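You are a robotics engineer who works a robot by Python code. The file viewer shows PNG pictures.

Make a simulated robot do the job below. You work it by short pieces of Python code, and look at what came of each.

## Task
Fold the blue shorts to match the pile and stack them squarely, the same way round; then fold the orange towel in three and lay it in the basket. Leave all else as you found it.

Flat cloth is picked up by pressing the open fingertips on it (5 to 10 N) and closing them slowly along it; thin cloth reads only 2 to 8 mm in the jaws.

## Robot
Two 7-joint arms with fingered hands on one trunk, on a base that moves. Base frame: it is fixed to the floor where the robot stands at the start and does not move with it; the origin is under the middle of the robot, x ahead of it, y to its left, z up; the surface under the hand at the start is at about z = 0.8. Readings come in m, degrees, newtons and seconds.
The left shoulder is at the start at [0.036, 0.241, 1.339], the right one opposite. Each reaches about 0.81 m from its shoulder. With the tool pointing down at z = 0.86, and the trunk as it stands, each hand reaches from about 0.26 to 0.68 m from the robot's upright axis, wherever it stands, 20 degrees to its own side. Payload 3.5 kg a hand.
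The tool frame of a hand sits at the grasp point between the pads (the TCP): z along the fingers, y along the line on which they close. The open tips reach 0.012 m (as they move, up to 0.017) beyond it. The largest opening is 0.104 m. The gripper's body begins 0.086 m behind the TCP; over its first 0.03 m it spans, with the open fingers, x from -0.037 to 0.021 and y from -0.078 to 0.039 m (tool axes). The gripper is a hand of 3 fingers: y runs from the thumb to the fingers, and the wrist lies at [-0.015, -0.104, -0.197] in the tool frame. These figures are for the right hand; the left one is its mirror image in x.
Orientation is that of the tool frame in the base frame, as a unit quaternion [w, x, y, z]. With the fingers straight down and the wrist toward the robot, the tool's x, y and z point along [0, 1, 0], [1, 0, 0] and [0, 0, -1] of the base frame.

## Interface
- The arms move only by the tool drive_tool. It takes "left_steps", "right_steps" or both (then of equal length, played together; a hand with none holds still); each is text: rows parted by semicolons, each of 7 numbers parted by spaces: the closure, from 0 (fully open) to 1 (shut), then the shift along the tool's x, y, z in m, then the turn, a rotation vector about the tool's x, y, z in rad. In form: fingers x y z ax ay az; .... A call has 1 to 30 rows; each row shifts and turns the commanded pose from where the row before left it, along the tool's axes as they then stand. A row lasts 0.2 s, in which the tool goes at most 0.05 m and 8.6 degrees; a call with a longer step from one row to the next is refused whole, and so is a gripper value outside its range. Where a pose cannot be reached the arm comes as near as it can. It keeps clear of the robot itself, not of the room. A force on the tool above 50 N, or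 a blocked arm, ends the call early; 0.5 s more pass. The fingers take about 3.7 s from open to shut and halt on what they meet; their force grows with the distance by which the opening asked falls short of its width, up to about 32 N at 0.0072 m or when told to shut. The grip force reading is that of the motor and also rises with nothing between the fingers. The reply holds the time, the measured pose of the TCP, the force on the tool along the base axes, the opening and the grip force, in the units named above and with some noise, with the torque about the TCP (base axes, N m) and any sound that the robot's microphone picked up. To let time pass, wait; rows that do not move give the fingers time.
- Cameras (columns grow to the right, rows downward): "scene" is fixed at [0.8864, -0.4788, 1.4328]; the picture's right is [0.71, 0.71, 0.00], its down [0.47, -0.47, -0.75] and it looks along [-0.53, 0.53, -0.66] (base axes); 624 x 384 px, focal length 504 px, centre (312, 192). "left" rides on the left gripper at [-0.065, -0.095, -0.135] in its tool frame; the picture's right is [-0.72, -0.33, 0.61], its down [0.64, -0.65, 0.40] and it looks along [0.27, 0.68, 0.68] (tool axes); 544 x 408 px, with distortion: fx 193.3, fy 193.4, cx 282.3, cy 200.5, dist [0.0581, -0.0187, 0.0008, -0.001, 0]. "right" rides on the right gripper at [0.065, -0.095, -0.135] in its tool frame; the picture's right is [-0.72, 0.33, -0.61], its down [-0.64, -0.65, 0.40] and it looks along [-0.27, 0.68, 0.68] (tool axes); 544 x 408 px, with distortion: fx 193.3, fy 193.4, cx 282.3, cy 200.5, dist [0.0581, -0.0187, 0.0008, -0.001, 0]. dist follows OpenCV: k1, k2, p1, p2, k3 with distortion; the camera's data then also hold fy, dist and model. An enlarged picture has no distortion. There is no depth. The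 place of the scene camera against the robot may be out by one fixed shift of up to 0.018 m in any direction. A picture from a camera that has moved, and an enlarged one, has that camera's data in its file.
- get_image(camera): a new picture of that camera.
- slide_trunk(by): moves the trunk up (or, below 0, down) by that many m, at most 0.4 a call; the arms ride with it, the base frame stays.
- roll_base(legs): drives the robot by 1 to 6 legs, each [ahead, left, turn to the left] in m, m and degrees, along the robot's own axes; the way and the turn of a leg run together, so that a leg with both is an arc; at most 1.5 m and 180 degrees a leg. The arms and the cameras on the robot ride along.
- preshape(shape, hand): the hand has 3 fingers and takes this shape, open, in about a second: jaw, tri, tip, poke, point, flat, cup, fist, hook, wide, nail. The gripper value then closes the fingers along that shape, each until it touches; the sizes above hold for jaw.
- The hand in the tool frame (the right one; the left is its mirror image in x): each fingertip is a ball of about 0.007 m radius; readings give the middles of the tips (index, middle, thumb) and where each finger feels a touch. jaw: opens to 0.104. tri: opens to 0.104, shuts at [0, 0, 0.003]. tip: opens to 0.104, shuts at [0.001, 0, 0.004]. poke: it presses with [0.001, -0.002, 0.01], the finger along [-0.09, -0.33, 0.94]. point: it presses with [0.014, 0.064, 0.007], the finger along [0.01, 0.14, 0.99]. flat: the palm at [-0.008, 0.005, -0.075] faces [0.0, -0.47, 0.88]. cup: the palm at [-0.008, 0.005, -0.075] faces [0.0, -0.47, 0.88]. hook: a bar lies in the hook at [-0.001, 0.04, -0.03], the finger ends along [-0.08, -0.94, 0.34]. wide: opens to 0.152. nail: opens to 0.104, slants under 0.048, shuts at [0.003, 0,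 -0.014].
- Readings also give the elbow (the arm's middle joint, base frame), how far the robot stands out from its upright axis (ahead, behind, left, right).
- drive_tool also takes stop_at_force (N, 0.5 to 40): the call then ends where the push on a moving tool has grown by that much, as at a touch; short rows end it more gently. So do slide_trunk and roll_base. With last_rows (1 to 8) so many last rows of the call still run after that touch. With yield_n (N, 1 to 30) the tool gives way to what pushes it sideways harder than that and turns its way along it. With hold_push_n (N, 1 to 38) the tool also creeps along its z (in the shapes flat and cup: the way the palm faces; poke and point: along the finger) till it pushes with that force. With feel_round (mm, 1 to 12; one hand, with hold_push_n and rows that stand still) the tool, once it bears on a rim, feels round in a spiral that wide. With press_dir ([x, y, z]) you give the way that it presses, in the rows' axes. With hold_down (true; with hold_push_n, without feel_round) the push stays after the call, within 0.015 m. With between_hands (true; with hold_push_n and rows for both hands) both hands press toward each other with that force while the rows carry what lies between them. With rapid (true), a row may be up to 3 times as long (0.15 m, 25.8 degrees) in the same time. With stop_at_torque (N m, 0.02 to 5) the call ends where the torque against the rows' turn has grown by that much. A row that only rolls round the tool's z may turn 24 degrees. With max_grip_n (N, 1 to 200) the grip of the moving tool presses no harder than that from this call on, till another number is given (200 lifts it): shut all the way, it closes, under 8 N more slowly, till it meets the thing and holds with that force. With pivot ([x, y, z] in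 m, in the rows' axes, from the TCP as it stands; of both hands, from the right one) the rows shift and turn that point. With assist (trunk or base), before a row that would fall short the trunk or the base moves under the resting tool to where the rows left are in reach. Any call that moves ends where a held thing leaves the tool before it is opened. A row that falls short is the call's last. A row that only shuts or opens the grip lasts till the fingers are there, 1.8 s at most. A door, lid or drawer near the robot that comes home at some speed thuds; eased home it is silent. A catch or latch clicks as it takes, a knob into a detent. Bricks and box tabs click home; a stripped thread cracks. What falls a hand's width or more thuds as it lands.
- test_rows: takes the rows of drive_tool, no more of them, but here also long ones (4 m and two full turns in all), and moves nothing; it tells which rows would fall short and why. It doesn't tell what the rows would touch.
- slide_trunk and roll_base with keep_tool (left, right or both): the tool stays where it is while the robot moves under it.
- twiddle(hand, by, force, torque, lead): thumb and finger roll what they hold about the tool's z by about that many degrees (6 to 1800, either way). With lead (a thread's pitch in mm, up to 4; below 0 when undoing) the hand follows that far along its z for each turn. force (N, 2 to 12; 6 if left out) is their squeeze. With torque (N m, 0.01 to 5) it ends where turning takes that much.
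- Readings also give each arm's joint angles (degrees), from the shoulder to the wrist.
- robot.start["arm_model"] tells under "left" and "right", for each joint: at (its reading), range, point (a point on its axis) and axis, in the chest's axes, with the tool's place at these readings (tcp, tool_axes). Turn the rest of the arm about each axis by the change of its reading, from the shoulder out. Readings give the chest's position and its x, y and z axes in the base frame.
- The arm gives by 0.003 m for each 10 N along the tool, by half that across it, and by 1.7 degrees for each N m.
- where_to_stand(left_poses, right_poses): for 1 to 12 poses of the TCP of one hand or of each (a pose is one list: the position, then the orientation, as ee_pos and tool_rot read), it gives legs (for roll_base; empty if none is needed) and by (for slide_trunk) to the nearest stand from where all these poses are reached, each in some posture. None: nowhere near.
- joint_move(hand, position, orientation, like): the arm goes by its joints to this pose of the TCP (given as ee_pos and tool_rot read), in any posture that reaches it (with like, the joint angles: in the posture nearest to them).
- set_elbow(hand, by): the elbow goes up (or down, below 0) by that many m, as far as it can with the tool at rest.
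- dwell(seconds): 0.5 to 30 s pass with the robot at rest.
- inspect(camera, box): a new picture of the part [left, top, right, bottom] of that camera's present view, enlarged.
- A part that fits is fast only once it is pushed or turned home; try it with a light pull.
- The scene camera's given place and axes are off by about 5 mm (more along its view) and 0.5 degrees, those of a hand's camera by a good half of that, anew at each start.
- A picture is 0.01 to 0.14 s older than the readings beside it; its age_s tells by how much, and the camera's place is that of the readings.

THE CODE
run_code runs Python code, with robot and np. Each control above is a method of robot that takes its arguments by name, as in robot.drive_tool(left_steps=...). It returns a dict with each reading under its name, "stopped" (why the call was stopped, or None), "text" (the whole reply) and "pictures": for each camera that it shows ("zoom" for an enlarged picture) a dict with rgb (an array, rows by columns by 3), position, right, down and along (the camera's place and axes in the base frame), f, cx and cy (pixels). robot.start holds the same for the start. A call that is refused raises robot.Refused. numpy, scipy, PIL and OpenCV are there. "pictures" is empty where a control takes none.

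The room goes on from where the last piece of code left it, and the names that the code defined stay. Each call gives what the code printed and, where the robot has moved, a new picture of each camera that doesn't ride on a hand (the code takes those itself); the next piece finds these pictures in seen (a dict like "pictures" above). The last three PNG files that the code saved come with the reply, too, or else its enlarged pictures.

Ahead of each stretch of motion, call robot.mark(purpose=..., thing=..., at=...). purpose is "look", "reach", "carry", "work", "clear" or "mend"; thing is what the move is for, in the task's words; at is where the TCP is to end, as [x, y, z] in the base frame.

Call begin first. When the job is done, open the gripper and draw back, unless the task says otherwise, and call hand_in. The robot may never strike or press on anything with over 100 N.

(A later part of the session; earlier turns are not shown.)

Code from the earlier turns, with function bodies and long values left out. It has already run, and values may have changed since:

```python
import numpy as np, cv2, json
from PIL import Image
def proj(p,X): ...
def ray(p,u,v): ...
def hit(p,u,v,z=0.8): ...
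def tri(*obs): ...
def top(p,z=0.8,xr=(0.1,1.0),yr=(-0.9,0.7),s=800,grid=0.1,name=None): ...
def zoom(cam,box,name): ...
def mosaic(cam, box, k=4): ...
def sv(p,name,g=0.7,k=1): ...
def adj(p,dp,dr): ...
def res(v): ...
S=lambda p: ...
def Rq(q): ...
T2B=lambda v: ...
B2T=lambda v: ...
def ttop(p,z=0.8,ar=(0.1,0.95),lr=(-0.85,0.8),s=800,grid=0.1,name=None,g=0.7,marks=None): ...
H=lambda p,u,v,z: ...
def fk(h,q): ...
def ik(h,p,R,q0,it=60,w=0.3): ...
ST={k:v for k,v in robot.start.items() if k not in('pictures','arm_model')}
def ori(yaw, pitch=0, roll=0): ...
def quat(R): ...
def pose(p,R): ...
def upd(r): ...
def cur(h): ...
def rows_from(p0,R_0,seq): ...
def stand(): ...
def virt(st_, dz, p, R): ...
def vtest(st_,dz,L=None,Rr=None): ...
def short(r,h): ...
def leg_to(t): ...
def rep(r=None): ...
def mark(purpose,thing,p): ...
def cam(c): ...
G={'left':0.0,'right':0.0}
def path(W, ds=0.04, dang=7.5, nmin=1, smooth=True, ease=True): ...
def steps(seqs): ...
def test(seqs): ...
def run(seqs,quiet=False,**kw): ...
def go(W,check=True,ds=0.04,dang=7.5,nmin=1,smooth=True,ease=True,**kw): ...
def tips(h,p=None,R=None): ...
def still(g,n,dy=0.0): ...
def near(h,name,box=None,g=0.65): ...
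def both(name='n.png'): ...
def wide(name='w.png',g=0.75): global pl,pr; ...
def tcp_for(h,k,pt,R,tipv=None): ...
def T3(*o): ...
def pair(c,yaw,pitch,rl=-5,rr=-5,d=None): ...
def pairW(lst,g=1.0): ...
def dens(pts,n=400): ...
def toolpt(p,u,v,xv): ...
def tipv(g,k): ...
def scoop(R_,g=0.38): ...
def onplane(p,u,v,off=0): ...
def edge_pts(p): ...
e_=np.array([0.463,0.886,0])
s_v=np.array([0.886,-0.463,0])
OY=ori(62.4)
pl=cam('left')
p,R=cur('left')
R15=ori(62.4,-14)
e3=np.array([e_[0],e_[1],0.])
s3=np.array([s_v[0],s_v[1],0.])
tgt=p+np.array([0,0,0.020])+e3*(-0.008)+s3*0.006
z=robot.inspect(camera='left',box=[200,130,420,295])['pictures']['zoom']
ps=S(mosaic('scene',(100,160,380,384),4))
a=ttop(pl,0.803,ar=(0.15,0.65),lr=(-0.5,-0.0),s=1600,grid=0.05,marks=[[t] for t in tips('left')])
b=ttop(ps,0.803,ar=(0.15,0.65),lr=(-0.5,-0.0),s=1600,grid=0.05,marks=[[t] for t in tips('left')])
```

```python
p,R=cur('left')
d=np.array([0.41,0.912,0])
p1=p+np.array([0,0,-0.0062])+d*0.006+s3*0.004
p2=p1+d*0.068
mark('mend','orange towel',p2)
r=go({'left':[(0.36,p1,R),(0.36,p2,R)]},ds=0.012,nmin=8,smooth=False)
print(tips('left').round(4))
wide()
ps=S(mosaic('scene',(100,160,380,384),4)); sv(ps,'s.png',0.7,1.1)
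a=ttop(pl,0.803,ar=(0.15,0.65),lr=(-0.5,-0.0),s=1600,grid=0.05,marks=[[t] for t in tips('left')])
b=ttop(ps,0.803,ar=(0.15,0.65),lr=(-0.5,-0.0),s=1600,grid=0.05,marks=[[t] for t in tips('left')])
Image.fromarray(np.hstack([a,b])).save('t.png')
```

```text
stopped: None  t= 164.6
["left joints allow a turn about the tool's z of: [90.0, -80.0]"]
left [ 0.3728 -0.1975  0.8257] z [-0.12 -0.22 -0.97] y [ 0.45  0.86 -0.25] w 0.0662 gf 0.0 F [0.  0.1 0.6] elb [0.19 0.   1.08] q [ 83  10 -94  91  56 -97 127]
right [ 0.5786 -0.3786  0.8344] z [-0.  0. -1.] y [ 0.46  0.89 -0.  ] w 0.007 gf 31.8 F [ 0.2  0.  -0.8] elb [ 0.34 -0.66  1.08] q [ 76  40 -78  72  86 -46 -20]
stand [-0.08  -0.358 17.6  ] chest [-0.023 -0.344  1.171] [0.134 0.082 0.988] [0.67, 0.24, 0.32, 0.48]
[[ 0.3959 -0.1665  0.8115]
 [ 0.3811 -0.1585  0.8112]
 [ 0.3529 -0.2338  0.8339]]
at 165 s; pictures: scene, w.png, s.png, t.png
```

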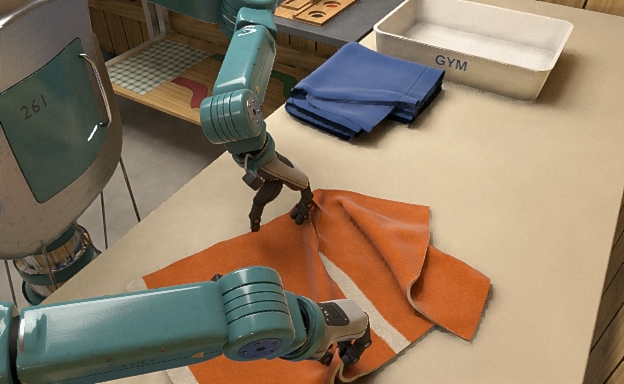

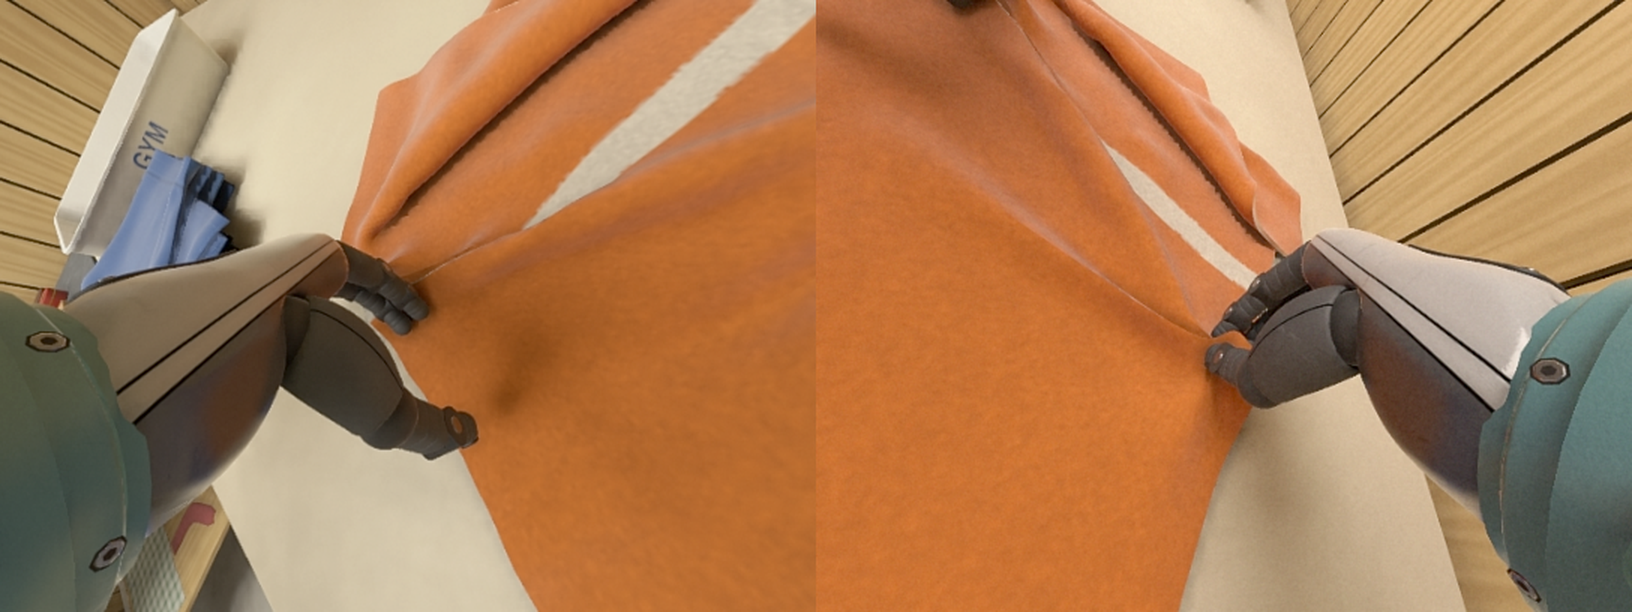

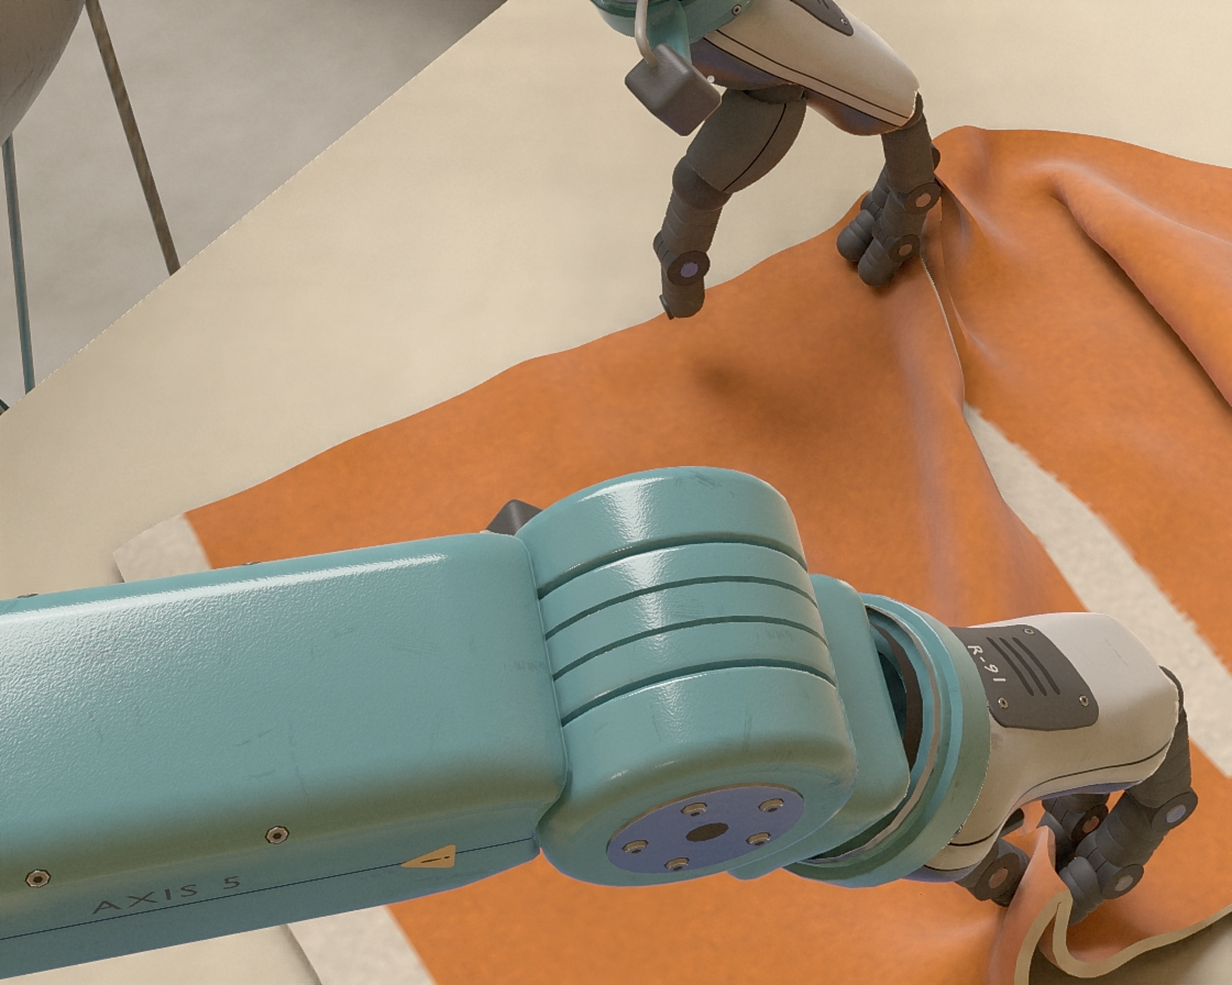

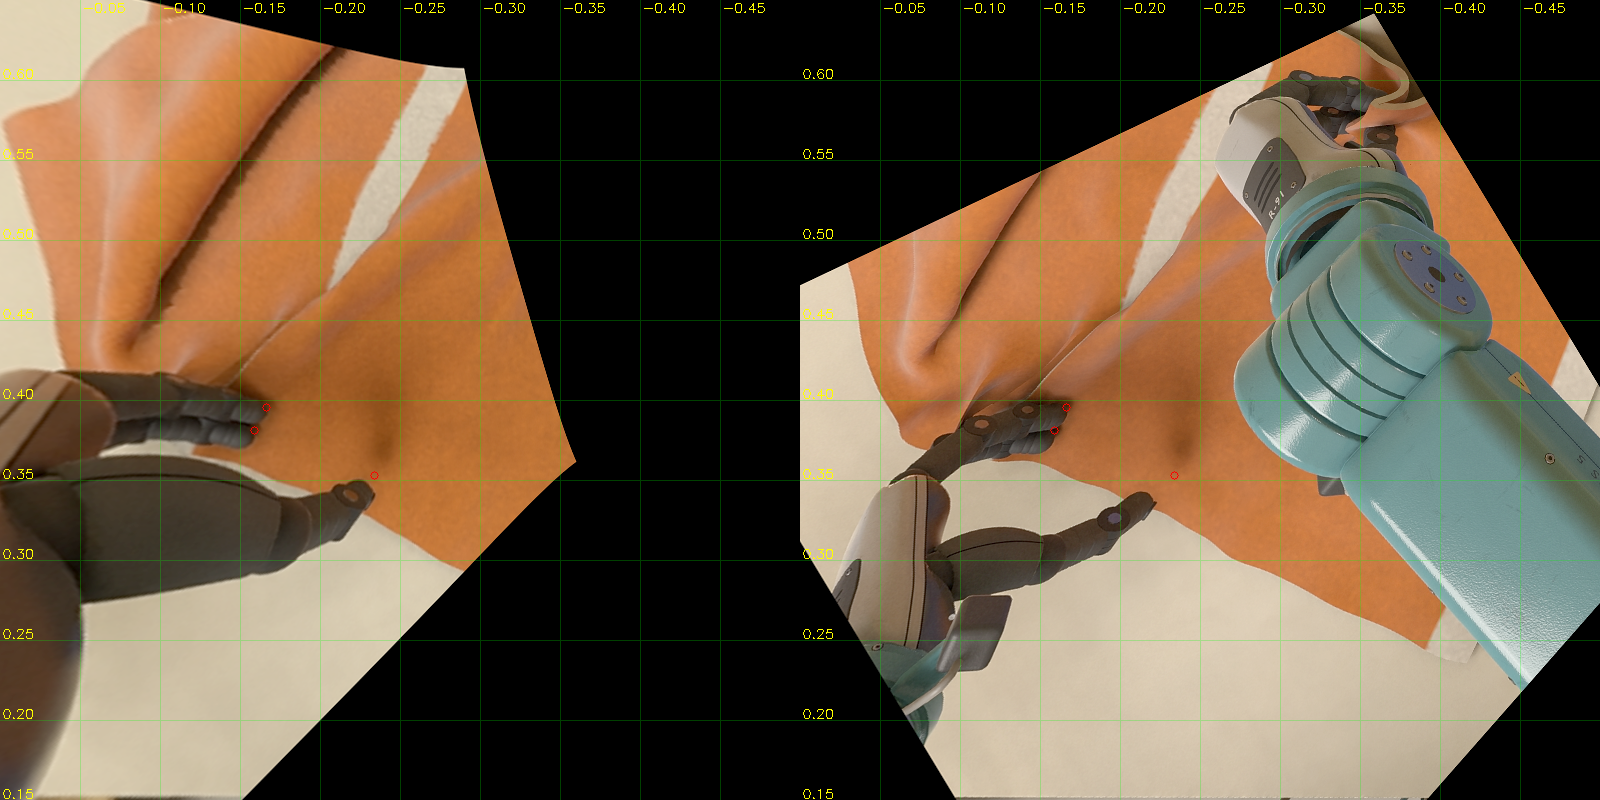

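```python
# corner check
c=H(ps,115,552,0.805); print('corner',c)
ed=np.array([0.446,0.895]); sd=np.array([0.895,-0.446])
E1=c[:2]+0.211*ed+0.029*sd; print(E1, np.linalg.norm(E1-cur('right')[0][:2]))
p,R=cur('left')
tg=np.r_[E1,0.822]
mark('reach','orange towel',np.r_[E1,0.814])
r=go({'left':[(0.36,p+np.array([-0.003,-0.008,0.012]),ori(62.4,-11)),(0.36,np.r_[E1+0.004*ed,0.832],ori(62.4,-1)),(0.36,tg,OY)]},ds=0.015,dang=4,nmin=6)
r=robot.drive_tool(left_steps='; '.join(['0.36 0 0 0.003 0 0 0']*4),stop_at_force=4); rep(r)
print(tips('left').round(4))
wide()
a=ttop(pl,0.803,ar=(0.15,0.65),lr=(-0.5,-0.0),s=1600,grid=0.05,marks=[[t] for t in tips('left')],name='t.png')
```

```text
corner [ 0.2593 -0.4312  0.805 ]
[ 0.379361 -0.255289] 0.2343174364439998
stopped: None  t= 166.3
["left joints allow a turn about the tool's z of: [110.0, -50.0]"]
left [ 0.3789 -0.255   0.8212] z [-0.  0. -1.] y [ 0.46  0.89 -0.  ] w 0.0664 gf 0.1 F [0.3 0.8 0.7] elb [ 0.21 -0.09  1.07] q [  80   -7  -98   80   46 -108  133]
right [ 0.5786 -0.3786  0.8346] z [-0.  0. -1.] y [ 0.46  0.89 -0.  ] w 0.007 gf 32.3 F [ 0.  -0.2 -0.5] elb [ 0.34 -0.66  1.08] q [ 76  40 -78  72  87 -46 -20]
stand [-0.08  -0.358 17.6  ] chest [-0.024 -0.344  1.172] [0.133 0.082 0.988] [0.67, 0.24, 0.3, 0.48]
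stopped: stopped in row 4 (left hand): the force on the tool changed by as much as was asked; the commanded pose now lies on the row's line, as far along as the tool got  t= 167.7
["left joints allow a turn about the tool's z of: [110.0, -50.0]", "stopped in row 4 (left hand): the force on the tool changed by as much as was asked; the commanded pose now lies on the row's line, as far along as the tool got"]
left [ 0.3791 -0.2556  0.8148] z [-0.  0. -1.] y [0.46 0.89 0.  ] w 0.0664 gf 0.3 F [0.7 0.7 2.6] elb [ 0.21 -0.09  1.06] q [  79   -7  -98   79   44 -107  132]
right [ 0.5786 -0.3787  0.8344] z [-0.  0. -1.] y [ 0.47  0.88 -0.  ] w 0.007 gf 32.4 F [-0.2  0.1 -0.5] elb [ 0.34 -0.66  1.08] q [ 76  40 -78  72  87 -46 -20]
stand [-0.08  -0.358 17.6  ] chest [-0.024 -0.344  1.171] [0.133 0.082 0.988] [0.67, 0.24, 0.3, 0.48]
[[ 0.403  -0.2224  0.8105]
 [ 0.3887 -0.2146  0.8107]
 [ 0.3596 -0.2917  0.8113]]
at 168 s; pictures: scene, w.png, t.png
```

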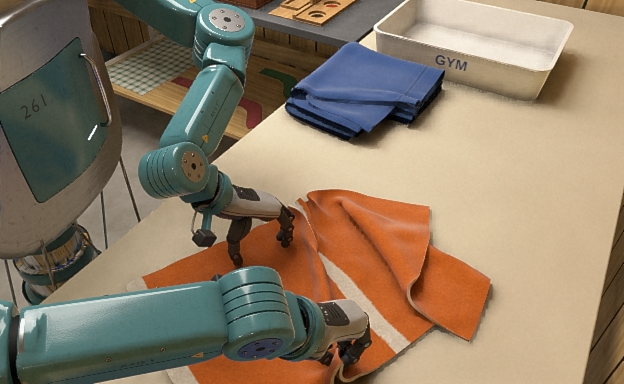

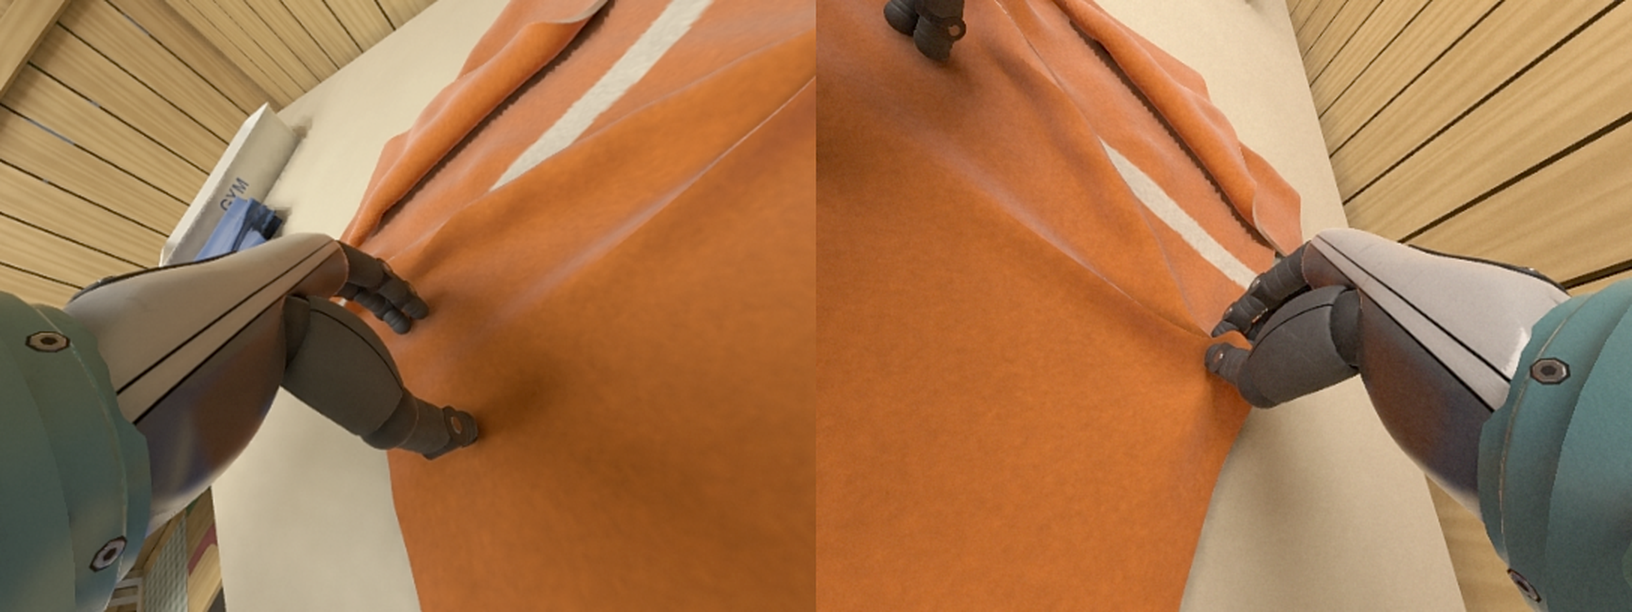

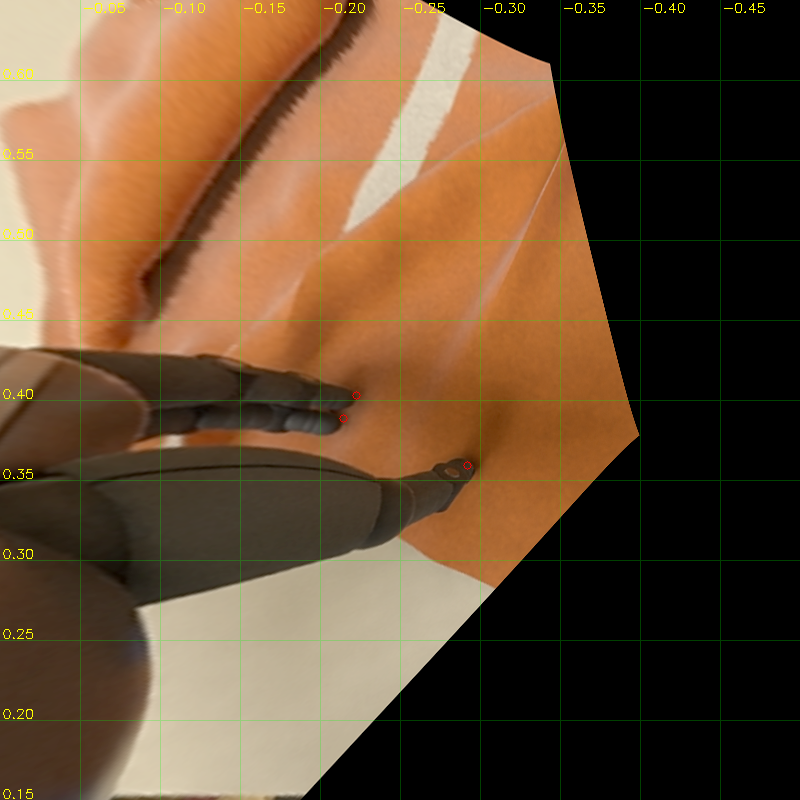

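```python
c=H(ps,115/1.1,552/1.1,0.804); print('corner',c)
E1=c[:2]+0.211*ed+0.029*sd; print(E1, np.linalg.norm(E1-cur('right')[0][:2]))
p,R=cur('left')
assert 0.02<np.linalg.norm(E1-p[:2])<0.035
mark('mend','orange towel',np.r_[E1,0.814])
mid=(E1+p[:2])/2
r=go({'left':[(0.36,p+np.array([0,0,0.009]),OY),(0.36,np.r_[mid,0.828],OY),(0.36,np.r_[E1,0.824],OY),(0.36,np.r_[E1,0.8165],OY)]},ds=0.01,dang=4,nmin=6)
print(tips('left').round(4))
wide()
a=ttop(pl,0.803,ar=(0.15,0.65),lr=(-0.5,-0.0),s=1600,grid=0.05,marks=[[t] for t in tips('left')],name='t.png')
```

```text
corner [ 0.2373 -0.4159  0.804 ]
[ 0.357361 -0.239989] 0.26111098563212776
stopped: None  t= 169.4
["left joints allow a turn about the tool's z of: [120.0, -50.0]"]
left [ 0.3576 -0.2393  0.8161] z [ 0.  0. -1.] y [0.46 0.89 0.  ] w 0.0659 gf 0.1 F [0.1 0.4 0.7] elb [ 0.2  -0.07  1.06] q [  78   -2  -98   88   44 -110  135]
right [ 0.5786 -0.3787  0.8344] z [-0.  0. -1.] y [ 0.47  0.88 -0.  ] w 0.007 gf 31.9 F [-0.1  0.  -0.5] elb [ 0.34 -0.66  1.08] q [ 76  40 -78  72  87 -46 -20]
stand [-0.08  -0.358 17.6  ] chest [-0.024 -0.344  1.171] [0.134 0.082 0.988] [0.67, 0.24, 0.3, 0.48]
[[ 0.3819 -0.2062  0.8118]
 [ 0.3658 -0.1985  0.812 ]
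 [ 0.3381 -0.2754  0.8127]]
at 169 s; pictures: scene, w.png, t.png
```

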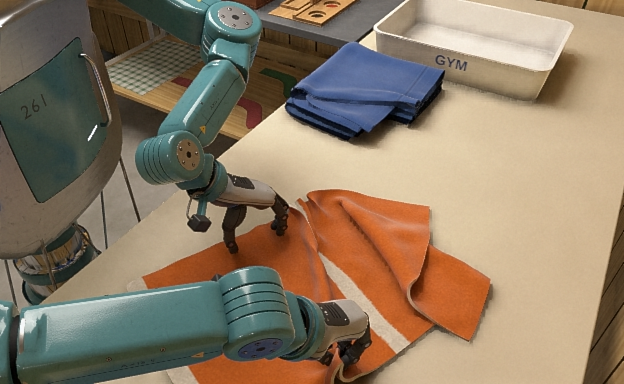

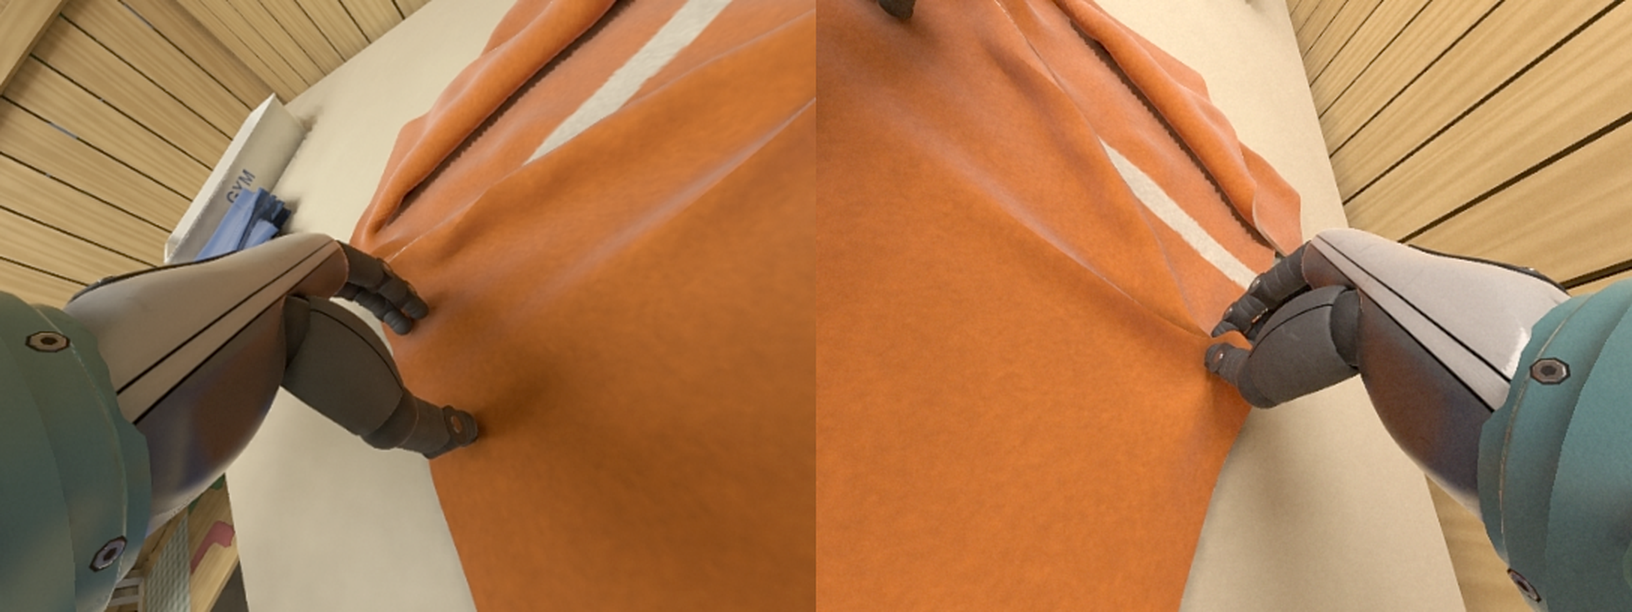

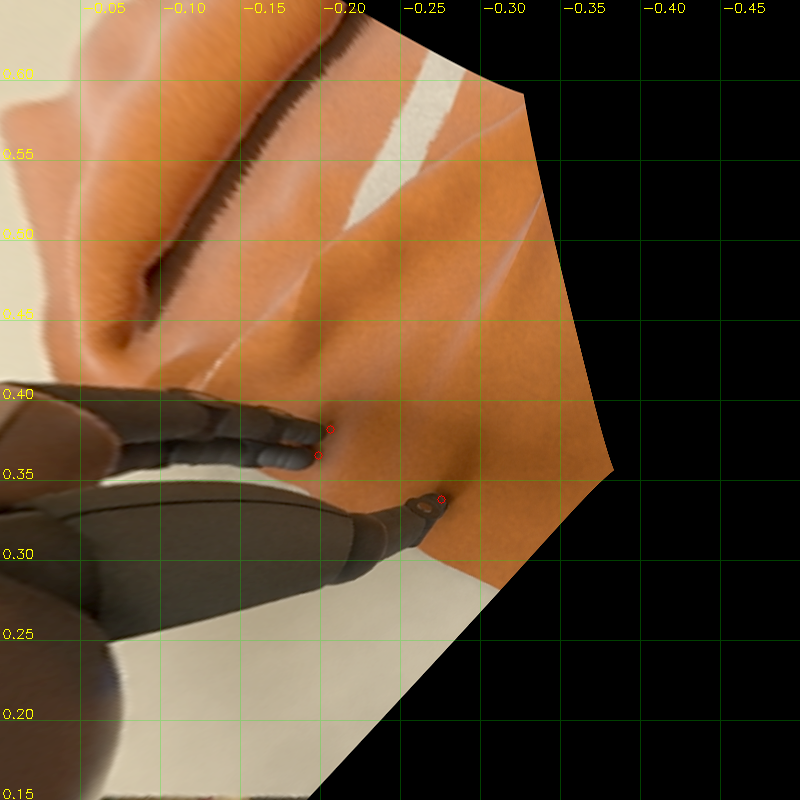

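```python
mark('work','orange towel',np.r_[E1,0.814])
r=robot.drive_tool(left_steps=still(0.36,4)+'; '+still((0.36,0.74),7),hold_push_n=7); rep(r); G['left']=0.74
print(tips('left').round(4))
z=robot.inspect(camera='left',box=[200,130,420,295])['pictures']['zoom']; sv(z,'z.png',0.7,1.6)
ps=S(mosaic('scene',(150,160,380,320),4)); sv(ps,'s.png',0.7,1)
```

```text
stopped: None  t= 174.3
["left joints allow a turn about the tool's z of: [120.0, -60.0]"]
left [ 0.3578 -0.2396  0.8124] z [ 0.  0. -1.] y [0.46 0.89 0.  ] w 0.0211 gf 5.7 F [0.4 0.2 4.9] elb [ 0.2  -0.07  1.05] q [  78   -3  -98   87   43 -110  135]
right [ 0.5785 -0.3787  0.8347] z [-0.  0. -1.] y [ 0.46  0.89 -0.  ] w 0.007 gf 31.8 F [-0.1  0.  -0.2] elb [ 0.34 -0.66  1.08] q [ 76  40 -78  72  87 -46 -20]
stand [-0.08  -0.358 17.6  ] chest [-0.024 -0.345  1.171] [0.133 0.082 0.988] [0.67, 0.24, 0.3, 0.48]
[[ 0.3697 -0.2309  0.8109]
 [ 0.3555 -0.22    0.8103]
 [ 0.3552 -0.2458  0.8125]]
at 175 s; pictures: scene, z.png, s.png
```

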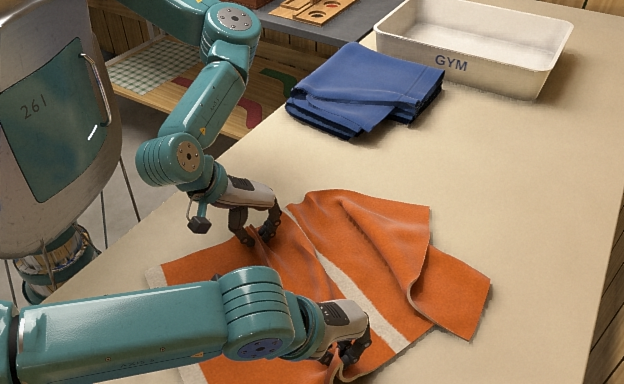

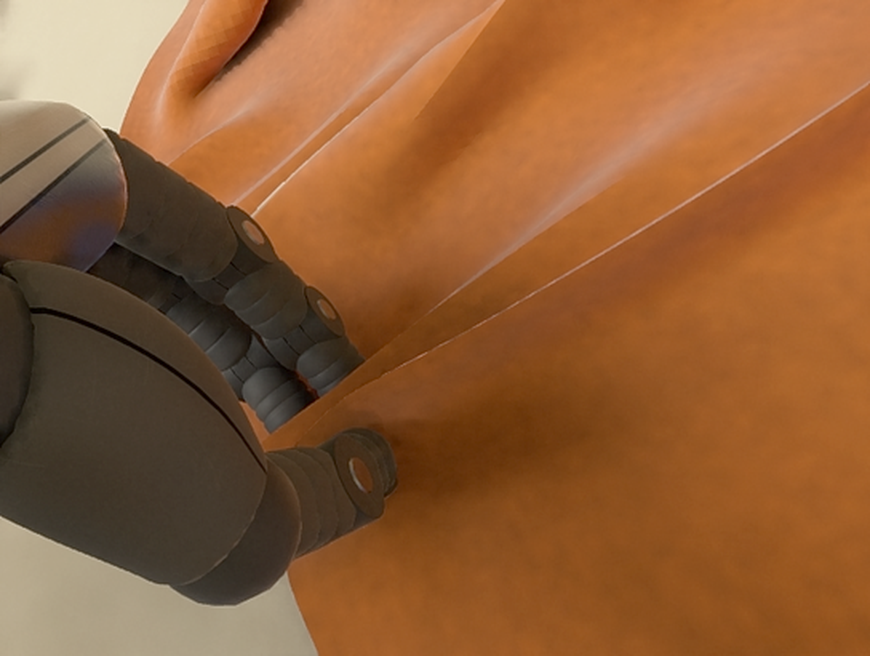

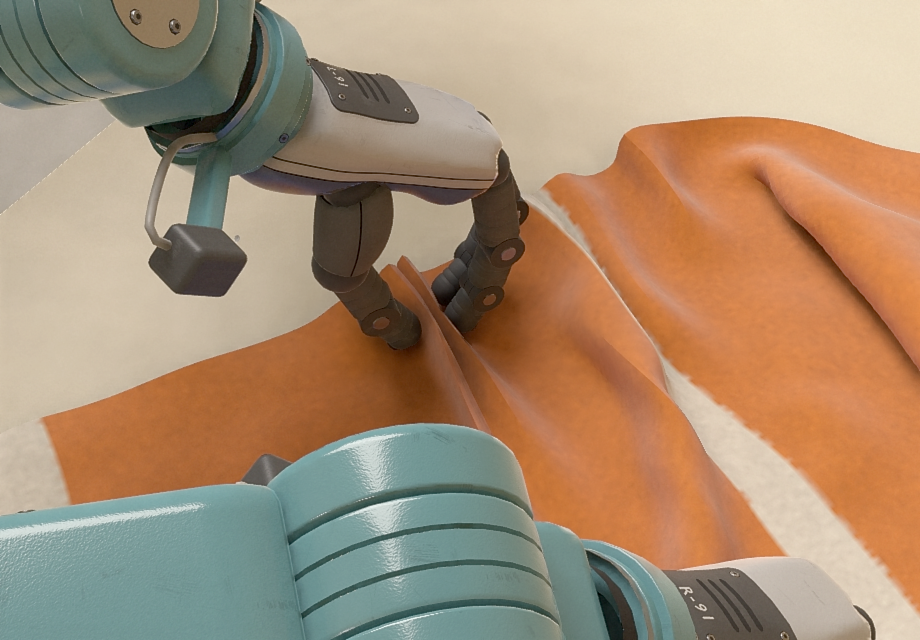

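```python
r=robot.drive_tool(left_steps=still((0.74,1.0),4)+'; '+still(1.0,1),hold_push_n=6); rep(r); G['left']=1.0
print(ST['left_fingertips'])
p,R=cur('left')
mark('work','orange towel',p+np.array([0,0,0.04]))
pr_,Rr=cur('right')
u=(p-pr_); u[2]=0; u/=np.linalg.norm(u)
r=go({'left':[(1,np.r_[p[:2]+u[:2]*0.004,0.86],R)],'right':[(1,np.r_[pr_[:2],0.86],Rr)]},ds=0.012)
print(ST['left_fingertips'])
z=robot.inspect(camera='left',box=[200,130,420,295])['pictures']['zoom']; sv(z,'z.png',0.7,1.6)
ps=S(mosaic('scene',(130,140,500,384),3)); sv(ps,'s.png',0.7,1)
```

```text
stopped: None  t= 176.6
["left joints allow a turn about the tool's z of: [120.0, -60.0]"]
left [ 0.3585 -0.2396  0.813 ] z [ 0.  0. -1.] y [0.46 0.89 0.  ] w 0.0084 gf 31.9 F [1.9 0.2 6.3] elb [ 0.2  -0.07  1.05] q [  78   -3  -98   87   43 -110  135]
right [ 0.5786 -0.3788  0.8344] z [-0.  0. -1.] y [ 0.47  0.88 -0.  ] w 0.007 gf 32.0 F [-0.1  0.1 -0.1] elb [ 0.34 -0.66  1.08] q [ 76  40 -78  72  87 -46 -20]
stand [-0.08  -0.358 17.6  ] chest [-0.024 -0.345  1.171] [0.133 0.082 0.988] [0.67, 0.24, 0.3, 0.48]
[[-0.006, 0.0093, 0.0025], [0.0127, 0.0108, 0.0022], [-0.0002, -0.0075, 0.0007]]
stopped: None  t= 178.3
["left joints allow a turn about the tool's z of: [110.0, -50.0]", "right joints allow a turn about the tool's z of: [140.0, -40.0]"]
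left [ 0.3542 -0.237   0.8573] z [ 0.  0. -1.] y [0.46 0.89 0.  ] w 0.007 gf 32.4 F [0.9 0.1 0.4] elb [ 0.21 -0.06  1.09] q [  85   -2  -98   93   52 -112  138]
right [ 0.5785 -0.3782  0.8595] z [-0.  0. -1.] y [ 0.47  0.88 -0.  ] w 0.007 gf 31.9 F [-0.7  0.4 -0.3] elb [ 0.34 -0.67  1.09] q [ 79  41 -78  74  86 -49 -18]
stand [-0.08  -0.358 17.6  ] chest [-0.024 -0.344  1.172] [0.133 0.082 0.988] [0.67, 0.24, 0.3, 0.49]
[[-0.0041, 0.0113, 0.0028], [0.0109, 0.0113, 0.0023], [-0.0005, -0.0069, 0.0018]]
at 178 s; pictures: scene, z.png, s.png
```

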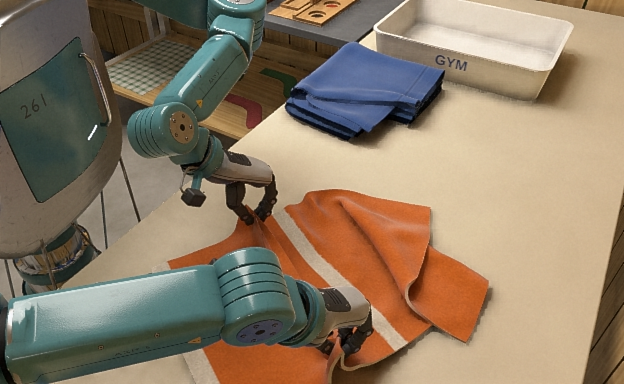

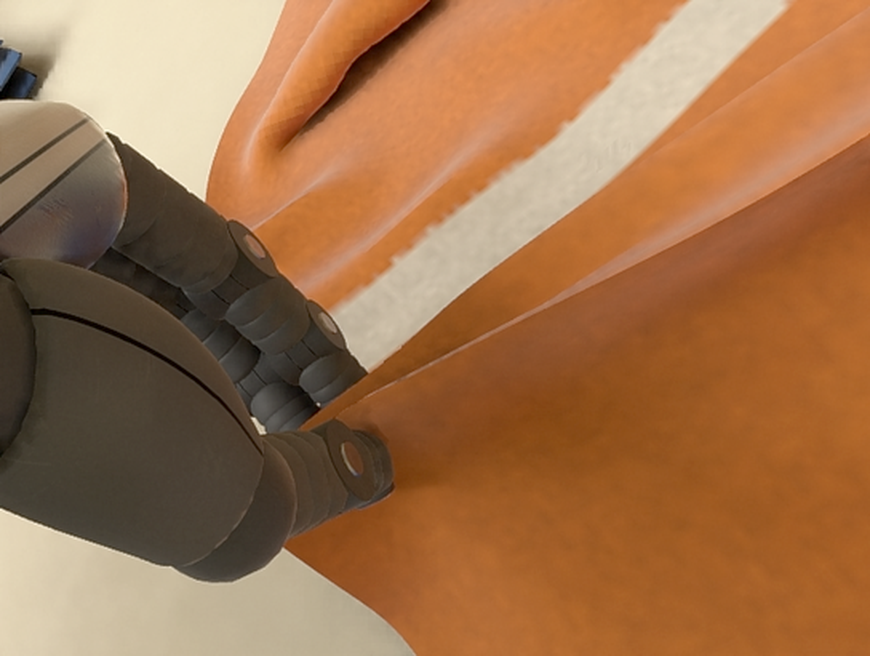

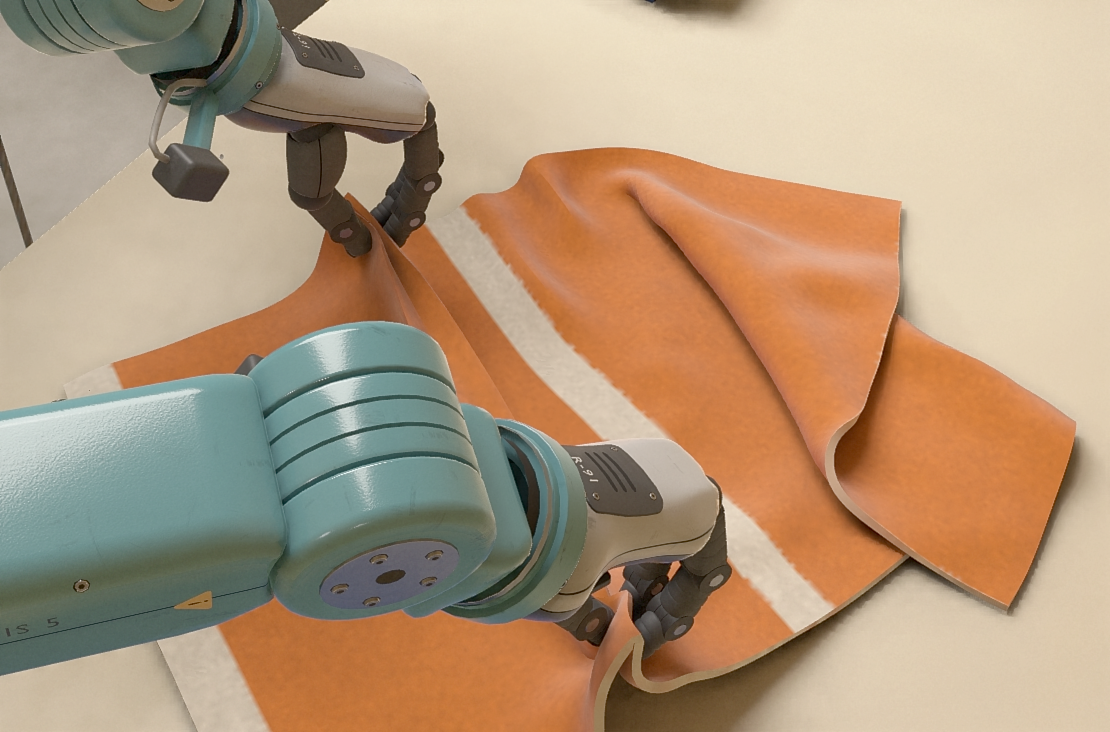

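```python
DT=0.264
def fr(yaw): 
    return np.array([np.cos(np.radians(yaw)),np.sin(np.radians(yaw)),0]),np.array([-np.sin(np.radians(yaw)),np.cos(np.radians(yaw)),0])
st0=stand()
for YF,O in ((22,(0.33,-0.24)),(22,(0.30,-0.25))):
  f_,n_=fr(YF)
  for dz in (0.05,0.12,0.2):
    for PT in (30,45):
        keys=[(0.05,1.26,PT),(0.0,1.22,PT),(0.11,1.11,PT),(0.22,1.0,PT),(0.15,0.96,PT),(0.07,0.89,48),(0.02,0.84,50)]
        L=[];Rr=[]
        a,b=pair((0.44,-0.29,1.05+dz*0.5),50,10,0,0,DT); L.append(a);Rr.append(b)
        for s,z,pt in keys:
            a,b=pair(np.r_[O,0]+s*f_+np.array([0,0,z]),YF,pt,0,0,DT); L.append(a);Rr.append(b)
        r=vtest(st0,dz,L,Rr)
        print(YF,O,dz,PT,'|',short(r,'left')[:90],'|',short(r,'right')[:90])
print(r['text'])
```

```text
22 (0.33, -0.24) 0.05 30 |  the shoulder) 0.016 0.0 alt |  the shoulder) 0.014 0.0 alt
22 (0.33, -0.24) 0.05 45 |  the shoulder) 0.004 1.0 alt |  the shoulder) 0.063 0.0 alt
22 (0.33, -0.24) 0.12 30 |  the shoulder) 0.054 0.0 alt |  the shoulder) 0.047 0.0 alt
22 (0.33, -0.24) 0.12 45 |  the shoulder) 0.035 8.0 alt |  the shoulder) 0.035 8.0 alt
22 (0.33, -0.24) 0.2 30 |  the shoulder) 0.01 2.0 alt |  the shoulder) 0.065 0.0 alt
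22 (0.33, -0.24) 0.2 45 |  the shoulder) 0.027 8.0 alt |  the shoulder) 0.029 7.0 alt
22 (0.3, -0.25) 0.05 30 |  the shoulder) 0.041 0.0 alt |  the shoulder) 0.039 0.0 alt
22 (0.3, -0.25) 0.05 45 |  the shoulder) 0.041 8.0 alt |  the shoulder) 0.054 10.0 alt
22 (0.3, -0.25) 0.12 30 |  the shoulder) 0.025 5.0 alt |  the shoulder) 0.025 4.0 alt
22 (0.3, -0.25) 0.12 45 |  the shoulder) 0.054 13.0 alt |  the shoulder) 0.068 14.0 alt
22 (0.3, -0.25) 0.2 30 |  the shoulder) 0.035 8.0 alt |  the shoulder) 0.039 7.0 alt
22 (0.3, -0.25) 0.2 45 |  the shoulder) 0.044 12.0 alt |  the shoulder) 0.058 14.0 alt
left hand would fall short: row 2, 3, 4 (row 2: joint 4, 6 at its end (1 is at the shoulder); short by 0.044 m and 12.0 degrees; another posture of the arm reaches the last pose; with assist the robot looks for a place from which the rows are in reach)
right hand would fall short: row 2, 3, 4 (row 2: joint 4 at its end (1 is at the shoulder); short by 0.058 m and 14.0 degrees; another posture of the arm reaches the last pose; with assist the robot looks for a place from which the rows are in reach)
left fingertips at the last pose, as now bent (base frame): [[0.301, -0.048, 0.646], [0.292, -0.036, 0.646], [0.289, -0.052, 0.633]]
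right fingertips at the last pose, as now bent (base frame): [[0.453, -0.252, 0.648], [0.458, -0.27, 0.644], [0.443, -0.262, 0.637]]
at 178 s; pictures: scene
```

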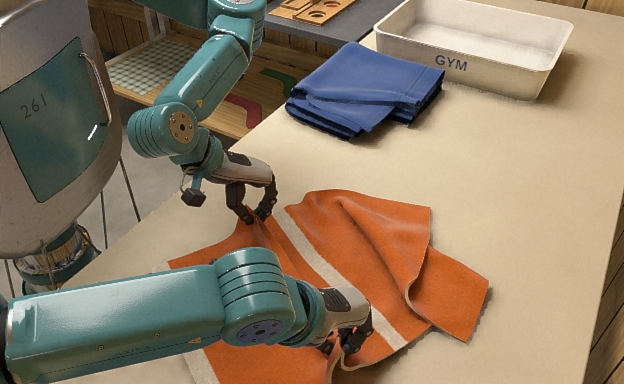

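```python
for YF,O in ((22,(0.38,-0.21)),(22,(0.42,-0.20))):
  f_,n_=fr(YF)
  for dz in (0.0,0.08,0.17):
    for PT in (15,30,45):
        keys=[(0.05,1.26,PT),(0.0,1.22,PT),(0.11,1.11,PT),(0.22,1.0,max(PT,30)),(0.15,0.96,max(PT,35)),(0.07,0.89,48),(0.02,0.84,50)]
        L=[];Rr=[]
        a,b=pair((0.47,-0.28,1.05+dz*0.5),50,10,0,0,DT); L.append(a);Rr.append(b)
        for s,z,pt in keys:
            a,b=pair(np.r_[O,0]+s*f_+np.array([0,0,z]),YF,pt,0,0,DT); L.append(a);Rr.append(b)
        r=vtest(st0,dz,L,Rr)
        print(YF,O,dz,PT,'|',' | '.join(x[:125] for x in r['text'].split('\n') if 'fingertips' not in x))
```

```text
22 (0.38, -0.21) 0.0 15 | every row is in reach
22 (0.38, -0.21) 0.0 30 | every row is in reach
22 (0.38, -0.21) 0.0 45 | every row is in reach
22 (0.38, -0.21) 0.08 15 | every row is in reach
22 (0.38, -0.21) 0.08 30 | every row is in reach
22 (0.38, -0.21) 0.08 45 | left hand would fall short: row 3, 4 (row 3: joint 4 at its end (1 is at the shoulder); short by 0.032 m and 0.0 degrees; ano | right hand would fall short: row 3 (row 3: joint 4 at its end (1 is at the shoulder); short by 0.014 m and 0.0 degrees; anoth
22 (0.38, -0.21) 0.17 15 | every row is in reach
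22 (0.38, -0.21) 0.17 30 | left hand would fall short: row 3 (row 3: joint 4 at its end (1 is at the shoulder); short by 0.01 m and 0.0 degrees; another
22 (0.38, -0.21) 0.17 45 | left hand would fall short: row 3 (row 3: joint 4 at its end (1 is at the shoulder); short by 0.038 m and 0.0 degrees; anothe | right hand would fall short: row 3 (row 3: joint 4 at its end (1 is at the shoulder); short by 0.014 m and 0.0 degrees; anoth
22 (0.42, -0.2) 0.0 15 | every row is in reach
22 (0.42, -0.2) 0.0 30 | every row is in reach
22 (0.42, -0.2) 0.0 45 | every row is in reach
22 (0.42, -0.2) 0.08 15 | every row is in reach
22 (0.42, -0.2) 0.08 30 | every row is in reach
22 (0.42, -0.2) 0.08 45 | every row is in reach
22 (0.42, -0.2) 0.17 15 | every row is in reach
22 (0.42, -0.2) 0.17 30 | every row is in reach
22 (0.42, -0.2) 0.17 45 | every row is in reach
at 178 s; pictures: scene
```

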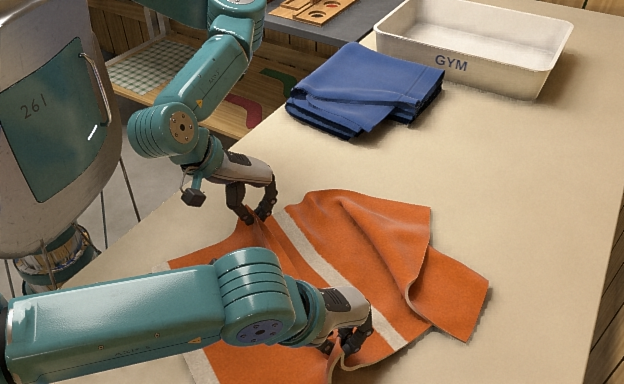

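```python
YF=22; O=np.array([0.40,-0.21,0]); f_,n_=fr(YF)
def FP(s,z,l=0): return O+s*f_+l*n_+np.array([0,0,z])
W=pairW([((0.47,-0.295,0.97),58,2,0,0,DT),((0.47,-0.265,1.10),49,12,0,0,DT),((0.45,-0.225,1.21),34,23,0,0,DT),(FP(0.02,1.27),YF,30,0,0,DT)])
mark('work','orange towel',FP(0.02,1.27))
r=go(W,ds=0.03,dang=4)
r=robot.dwell(seconds=1.0); upd(r)
wide()
ps=cam('scene'); sv(ps,'s.png',0.7,2)
```

```text
stopped: None  t= 182.3
["left joints allow a turn about the tool's z of: [220.0, -130.0]", "right joints allow a turn about the tool's z of: [140.0, -200.0]"]
left [ 0.3675 -0.0801  1.2693] z [ 0.47  0.19 -0.86] y [0.8  0.33 0.5 ] w 0.0057 gf 31.9 F [ 0.4 -1.8  0.6] elb [0.04 0.1  1.36] q [147  38 -97 119  67 -86  86]
right [ 0.4669 -0.3251  1.2705] z [ 0.47  0.19 -0.86] y [0.8  0.32 0.51] w 0.0051 gf 31.9 F [ 1.1  0.3 -0.8] elb [ 0.34 -0.66  1.27] q [121  39 -69 116  57 -92  67]
stand [-0.08  -0.358 17.6  ] chest [-0.023 -0.344  1.171] [0.134 0.082 0.988] [0.56, 0.24, 0.47, 0.48]
at 184 s; pictures: scene, w.png, s.png
```

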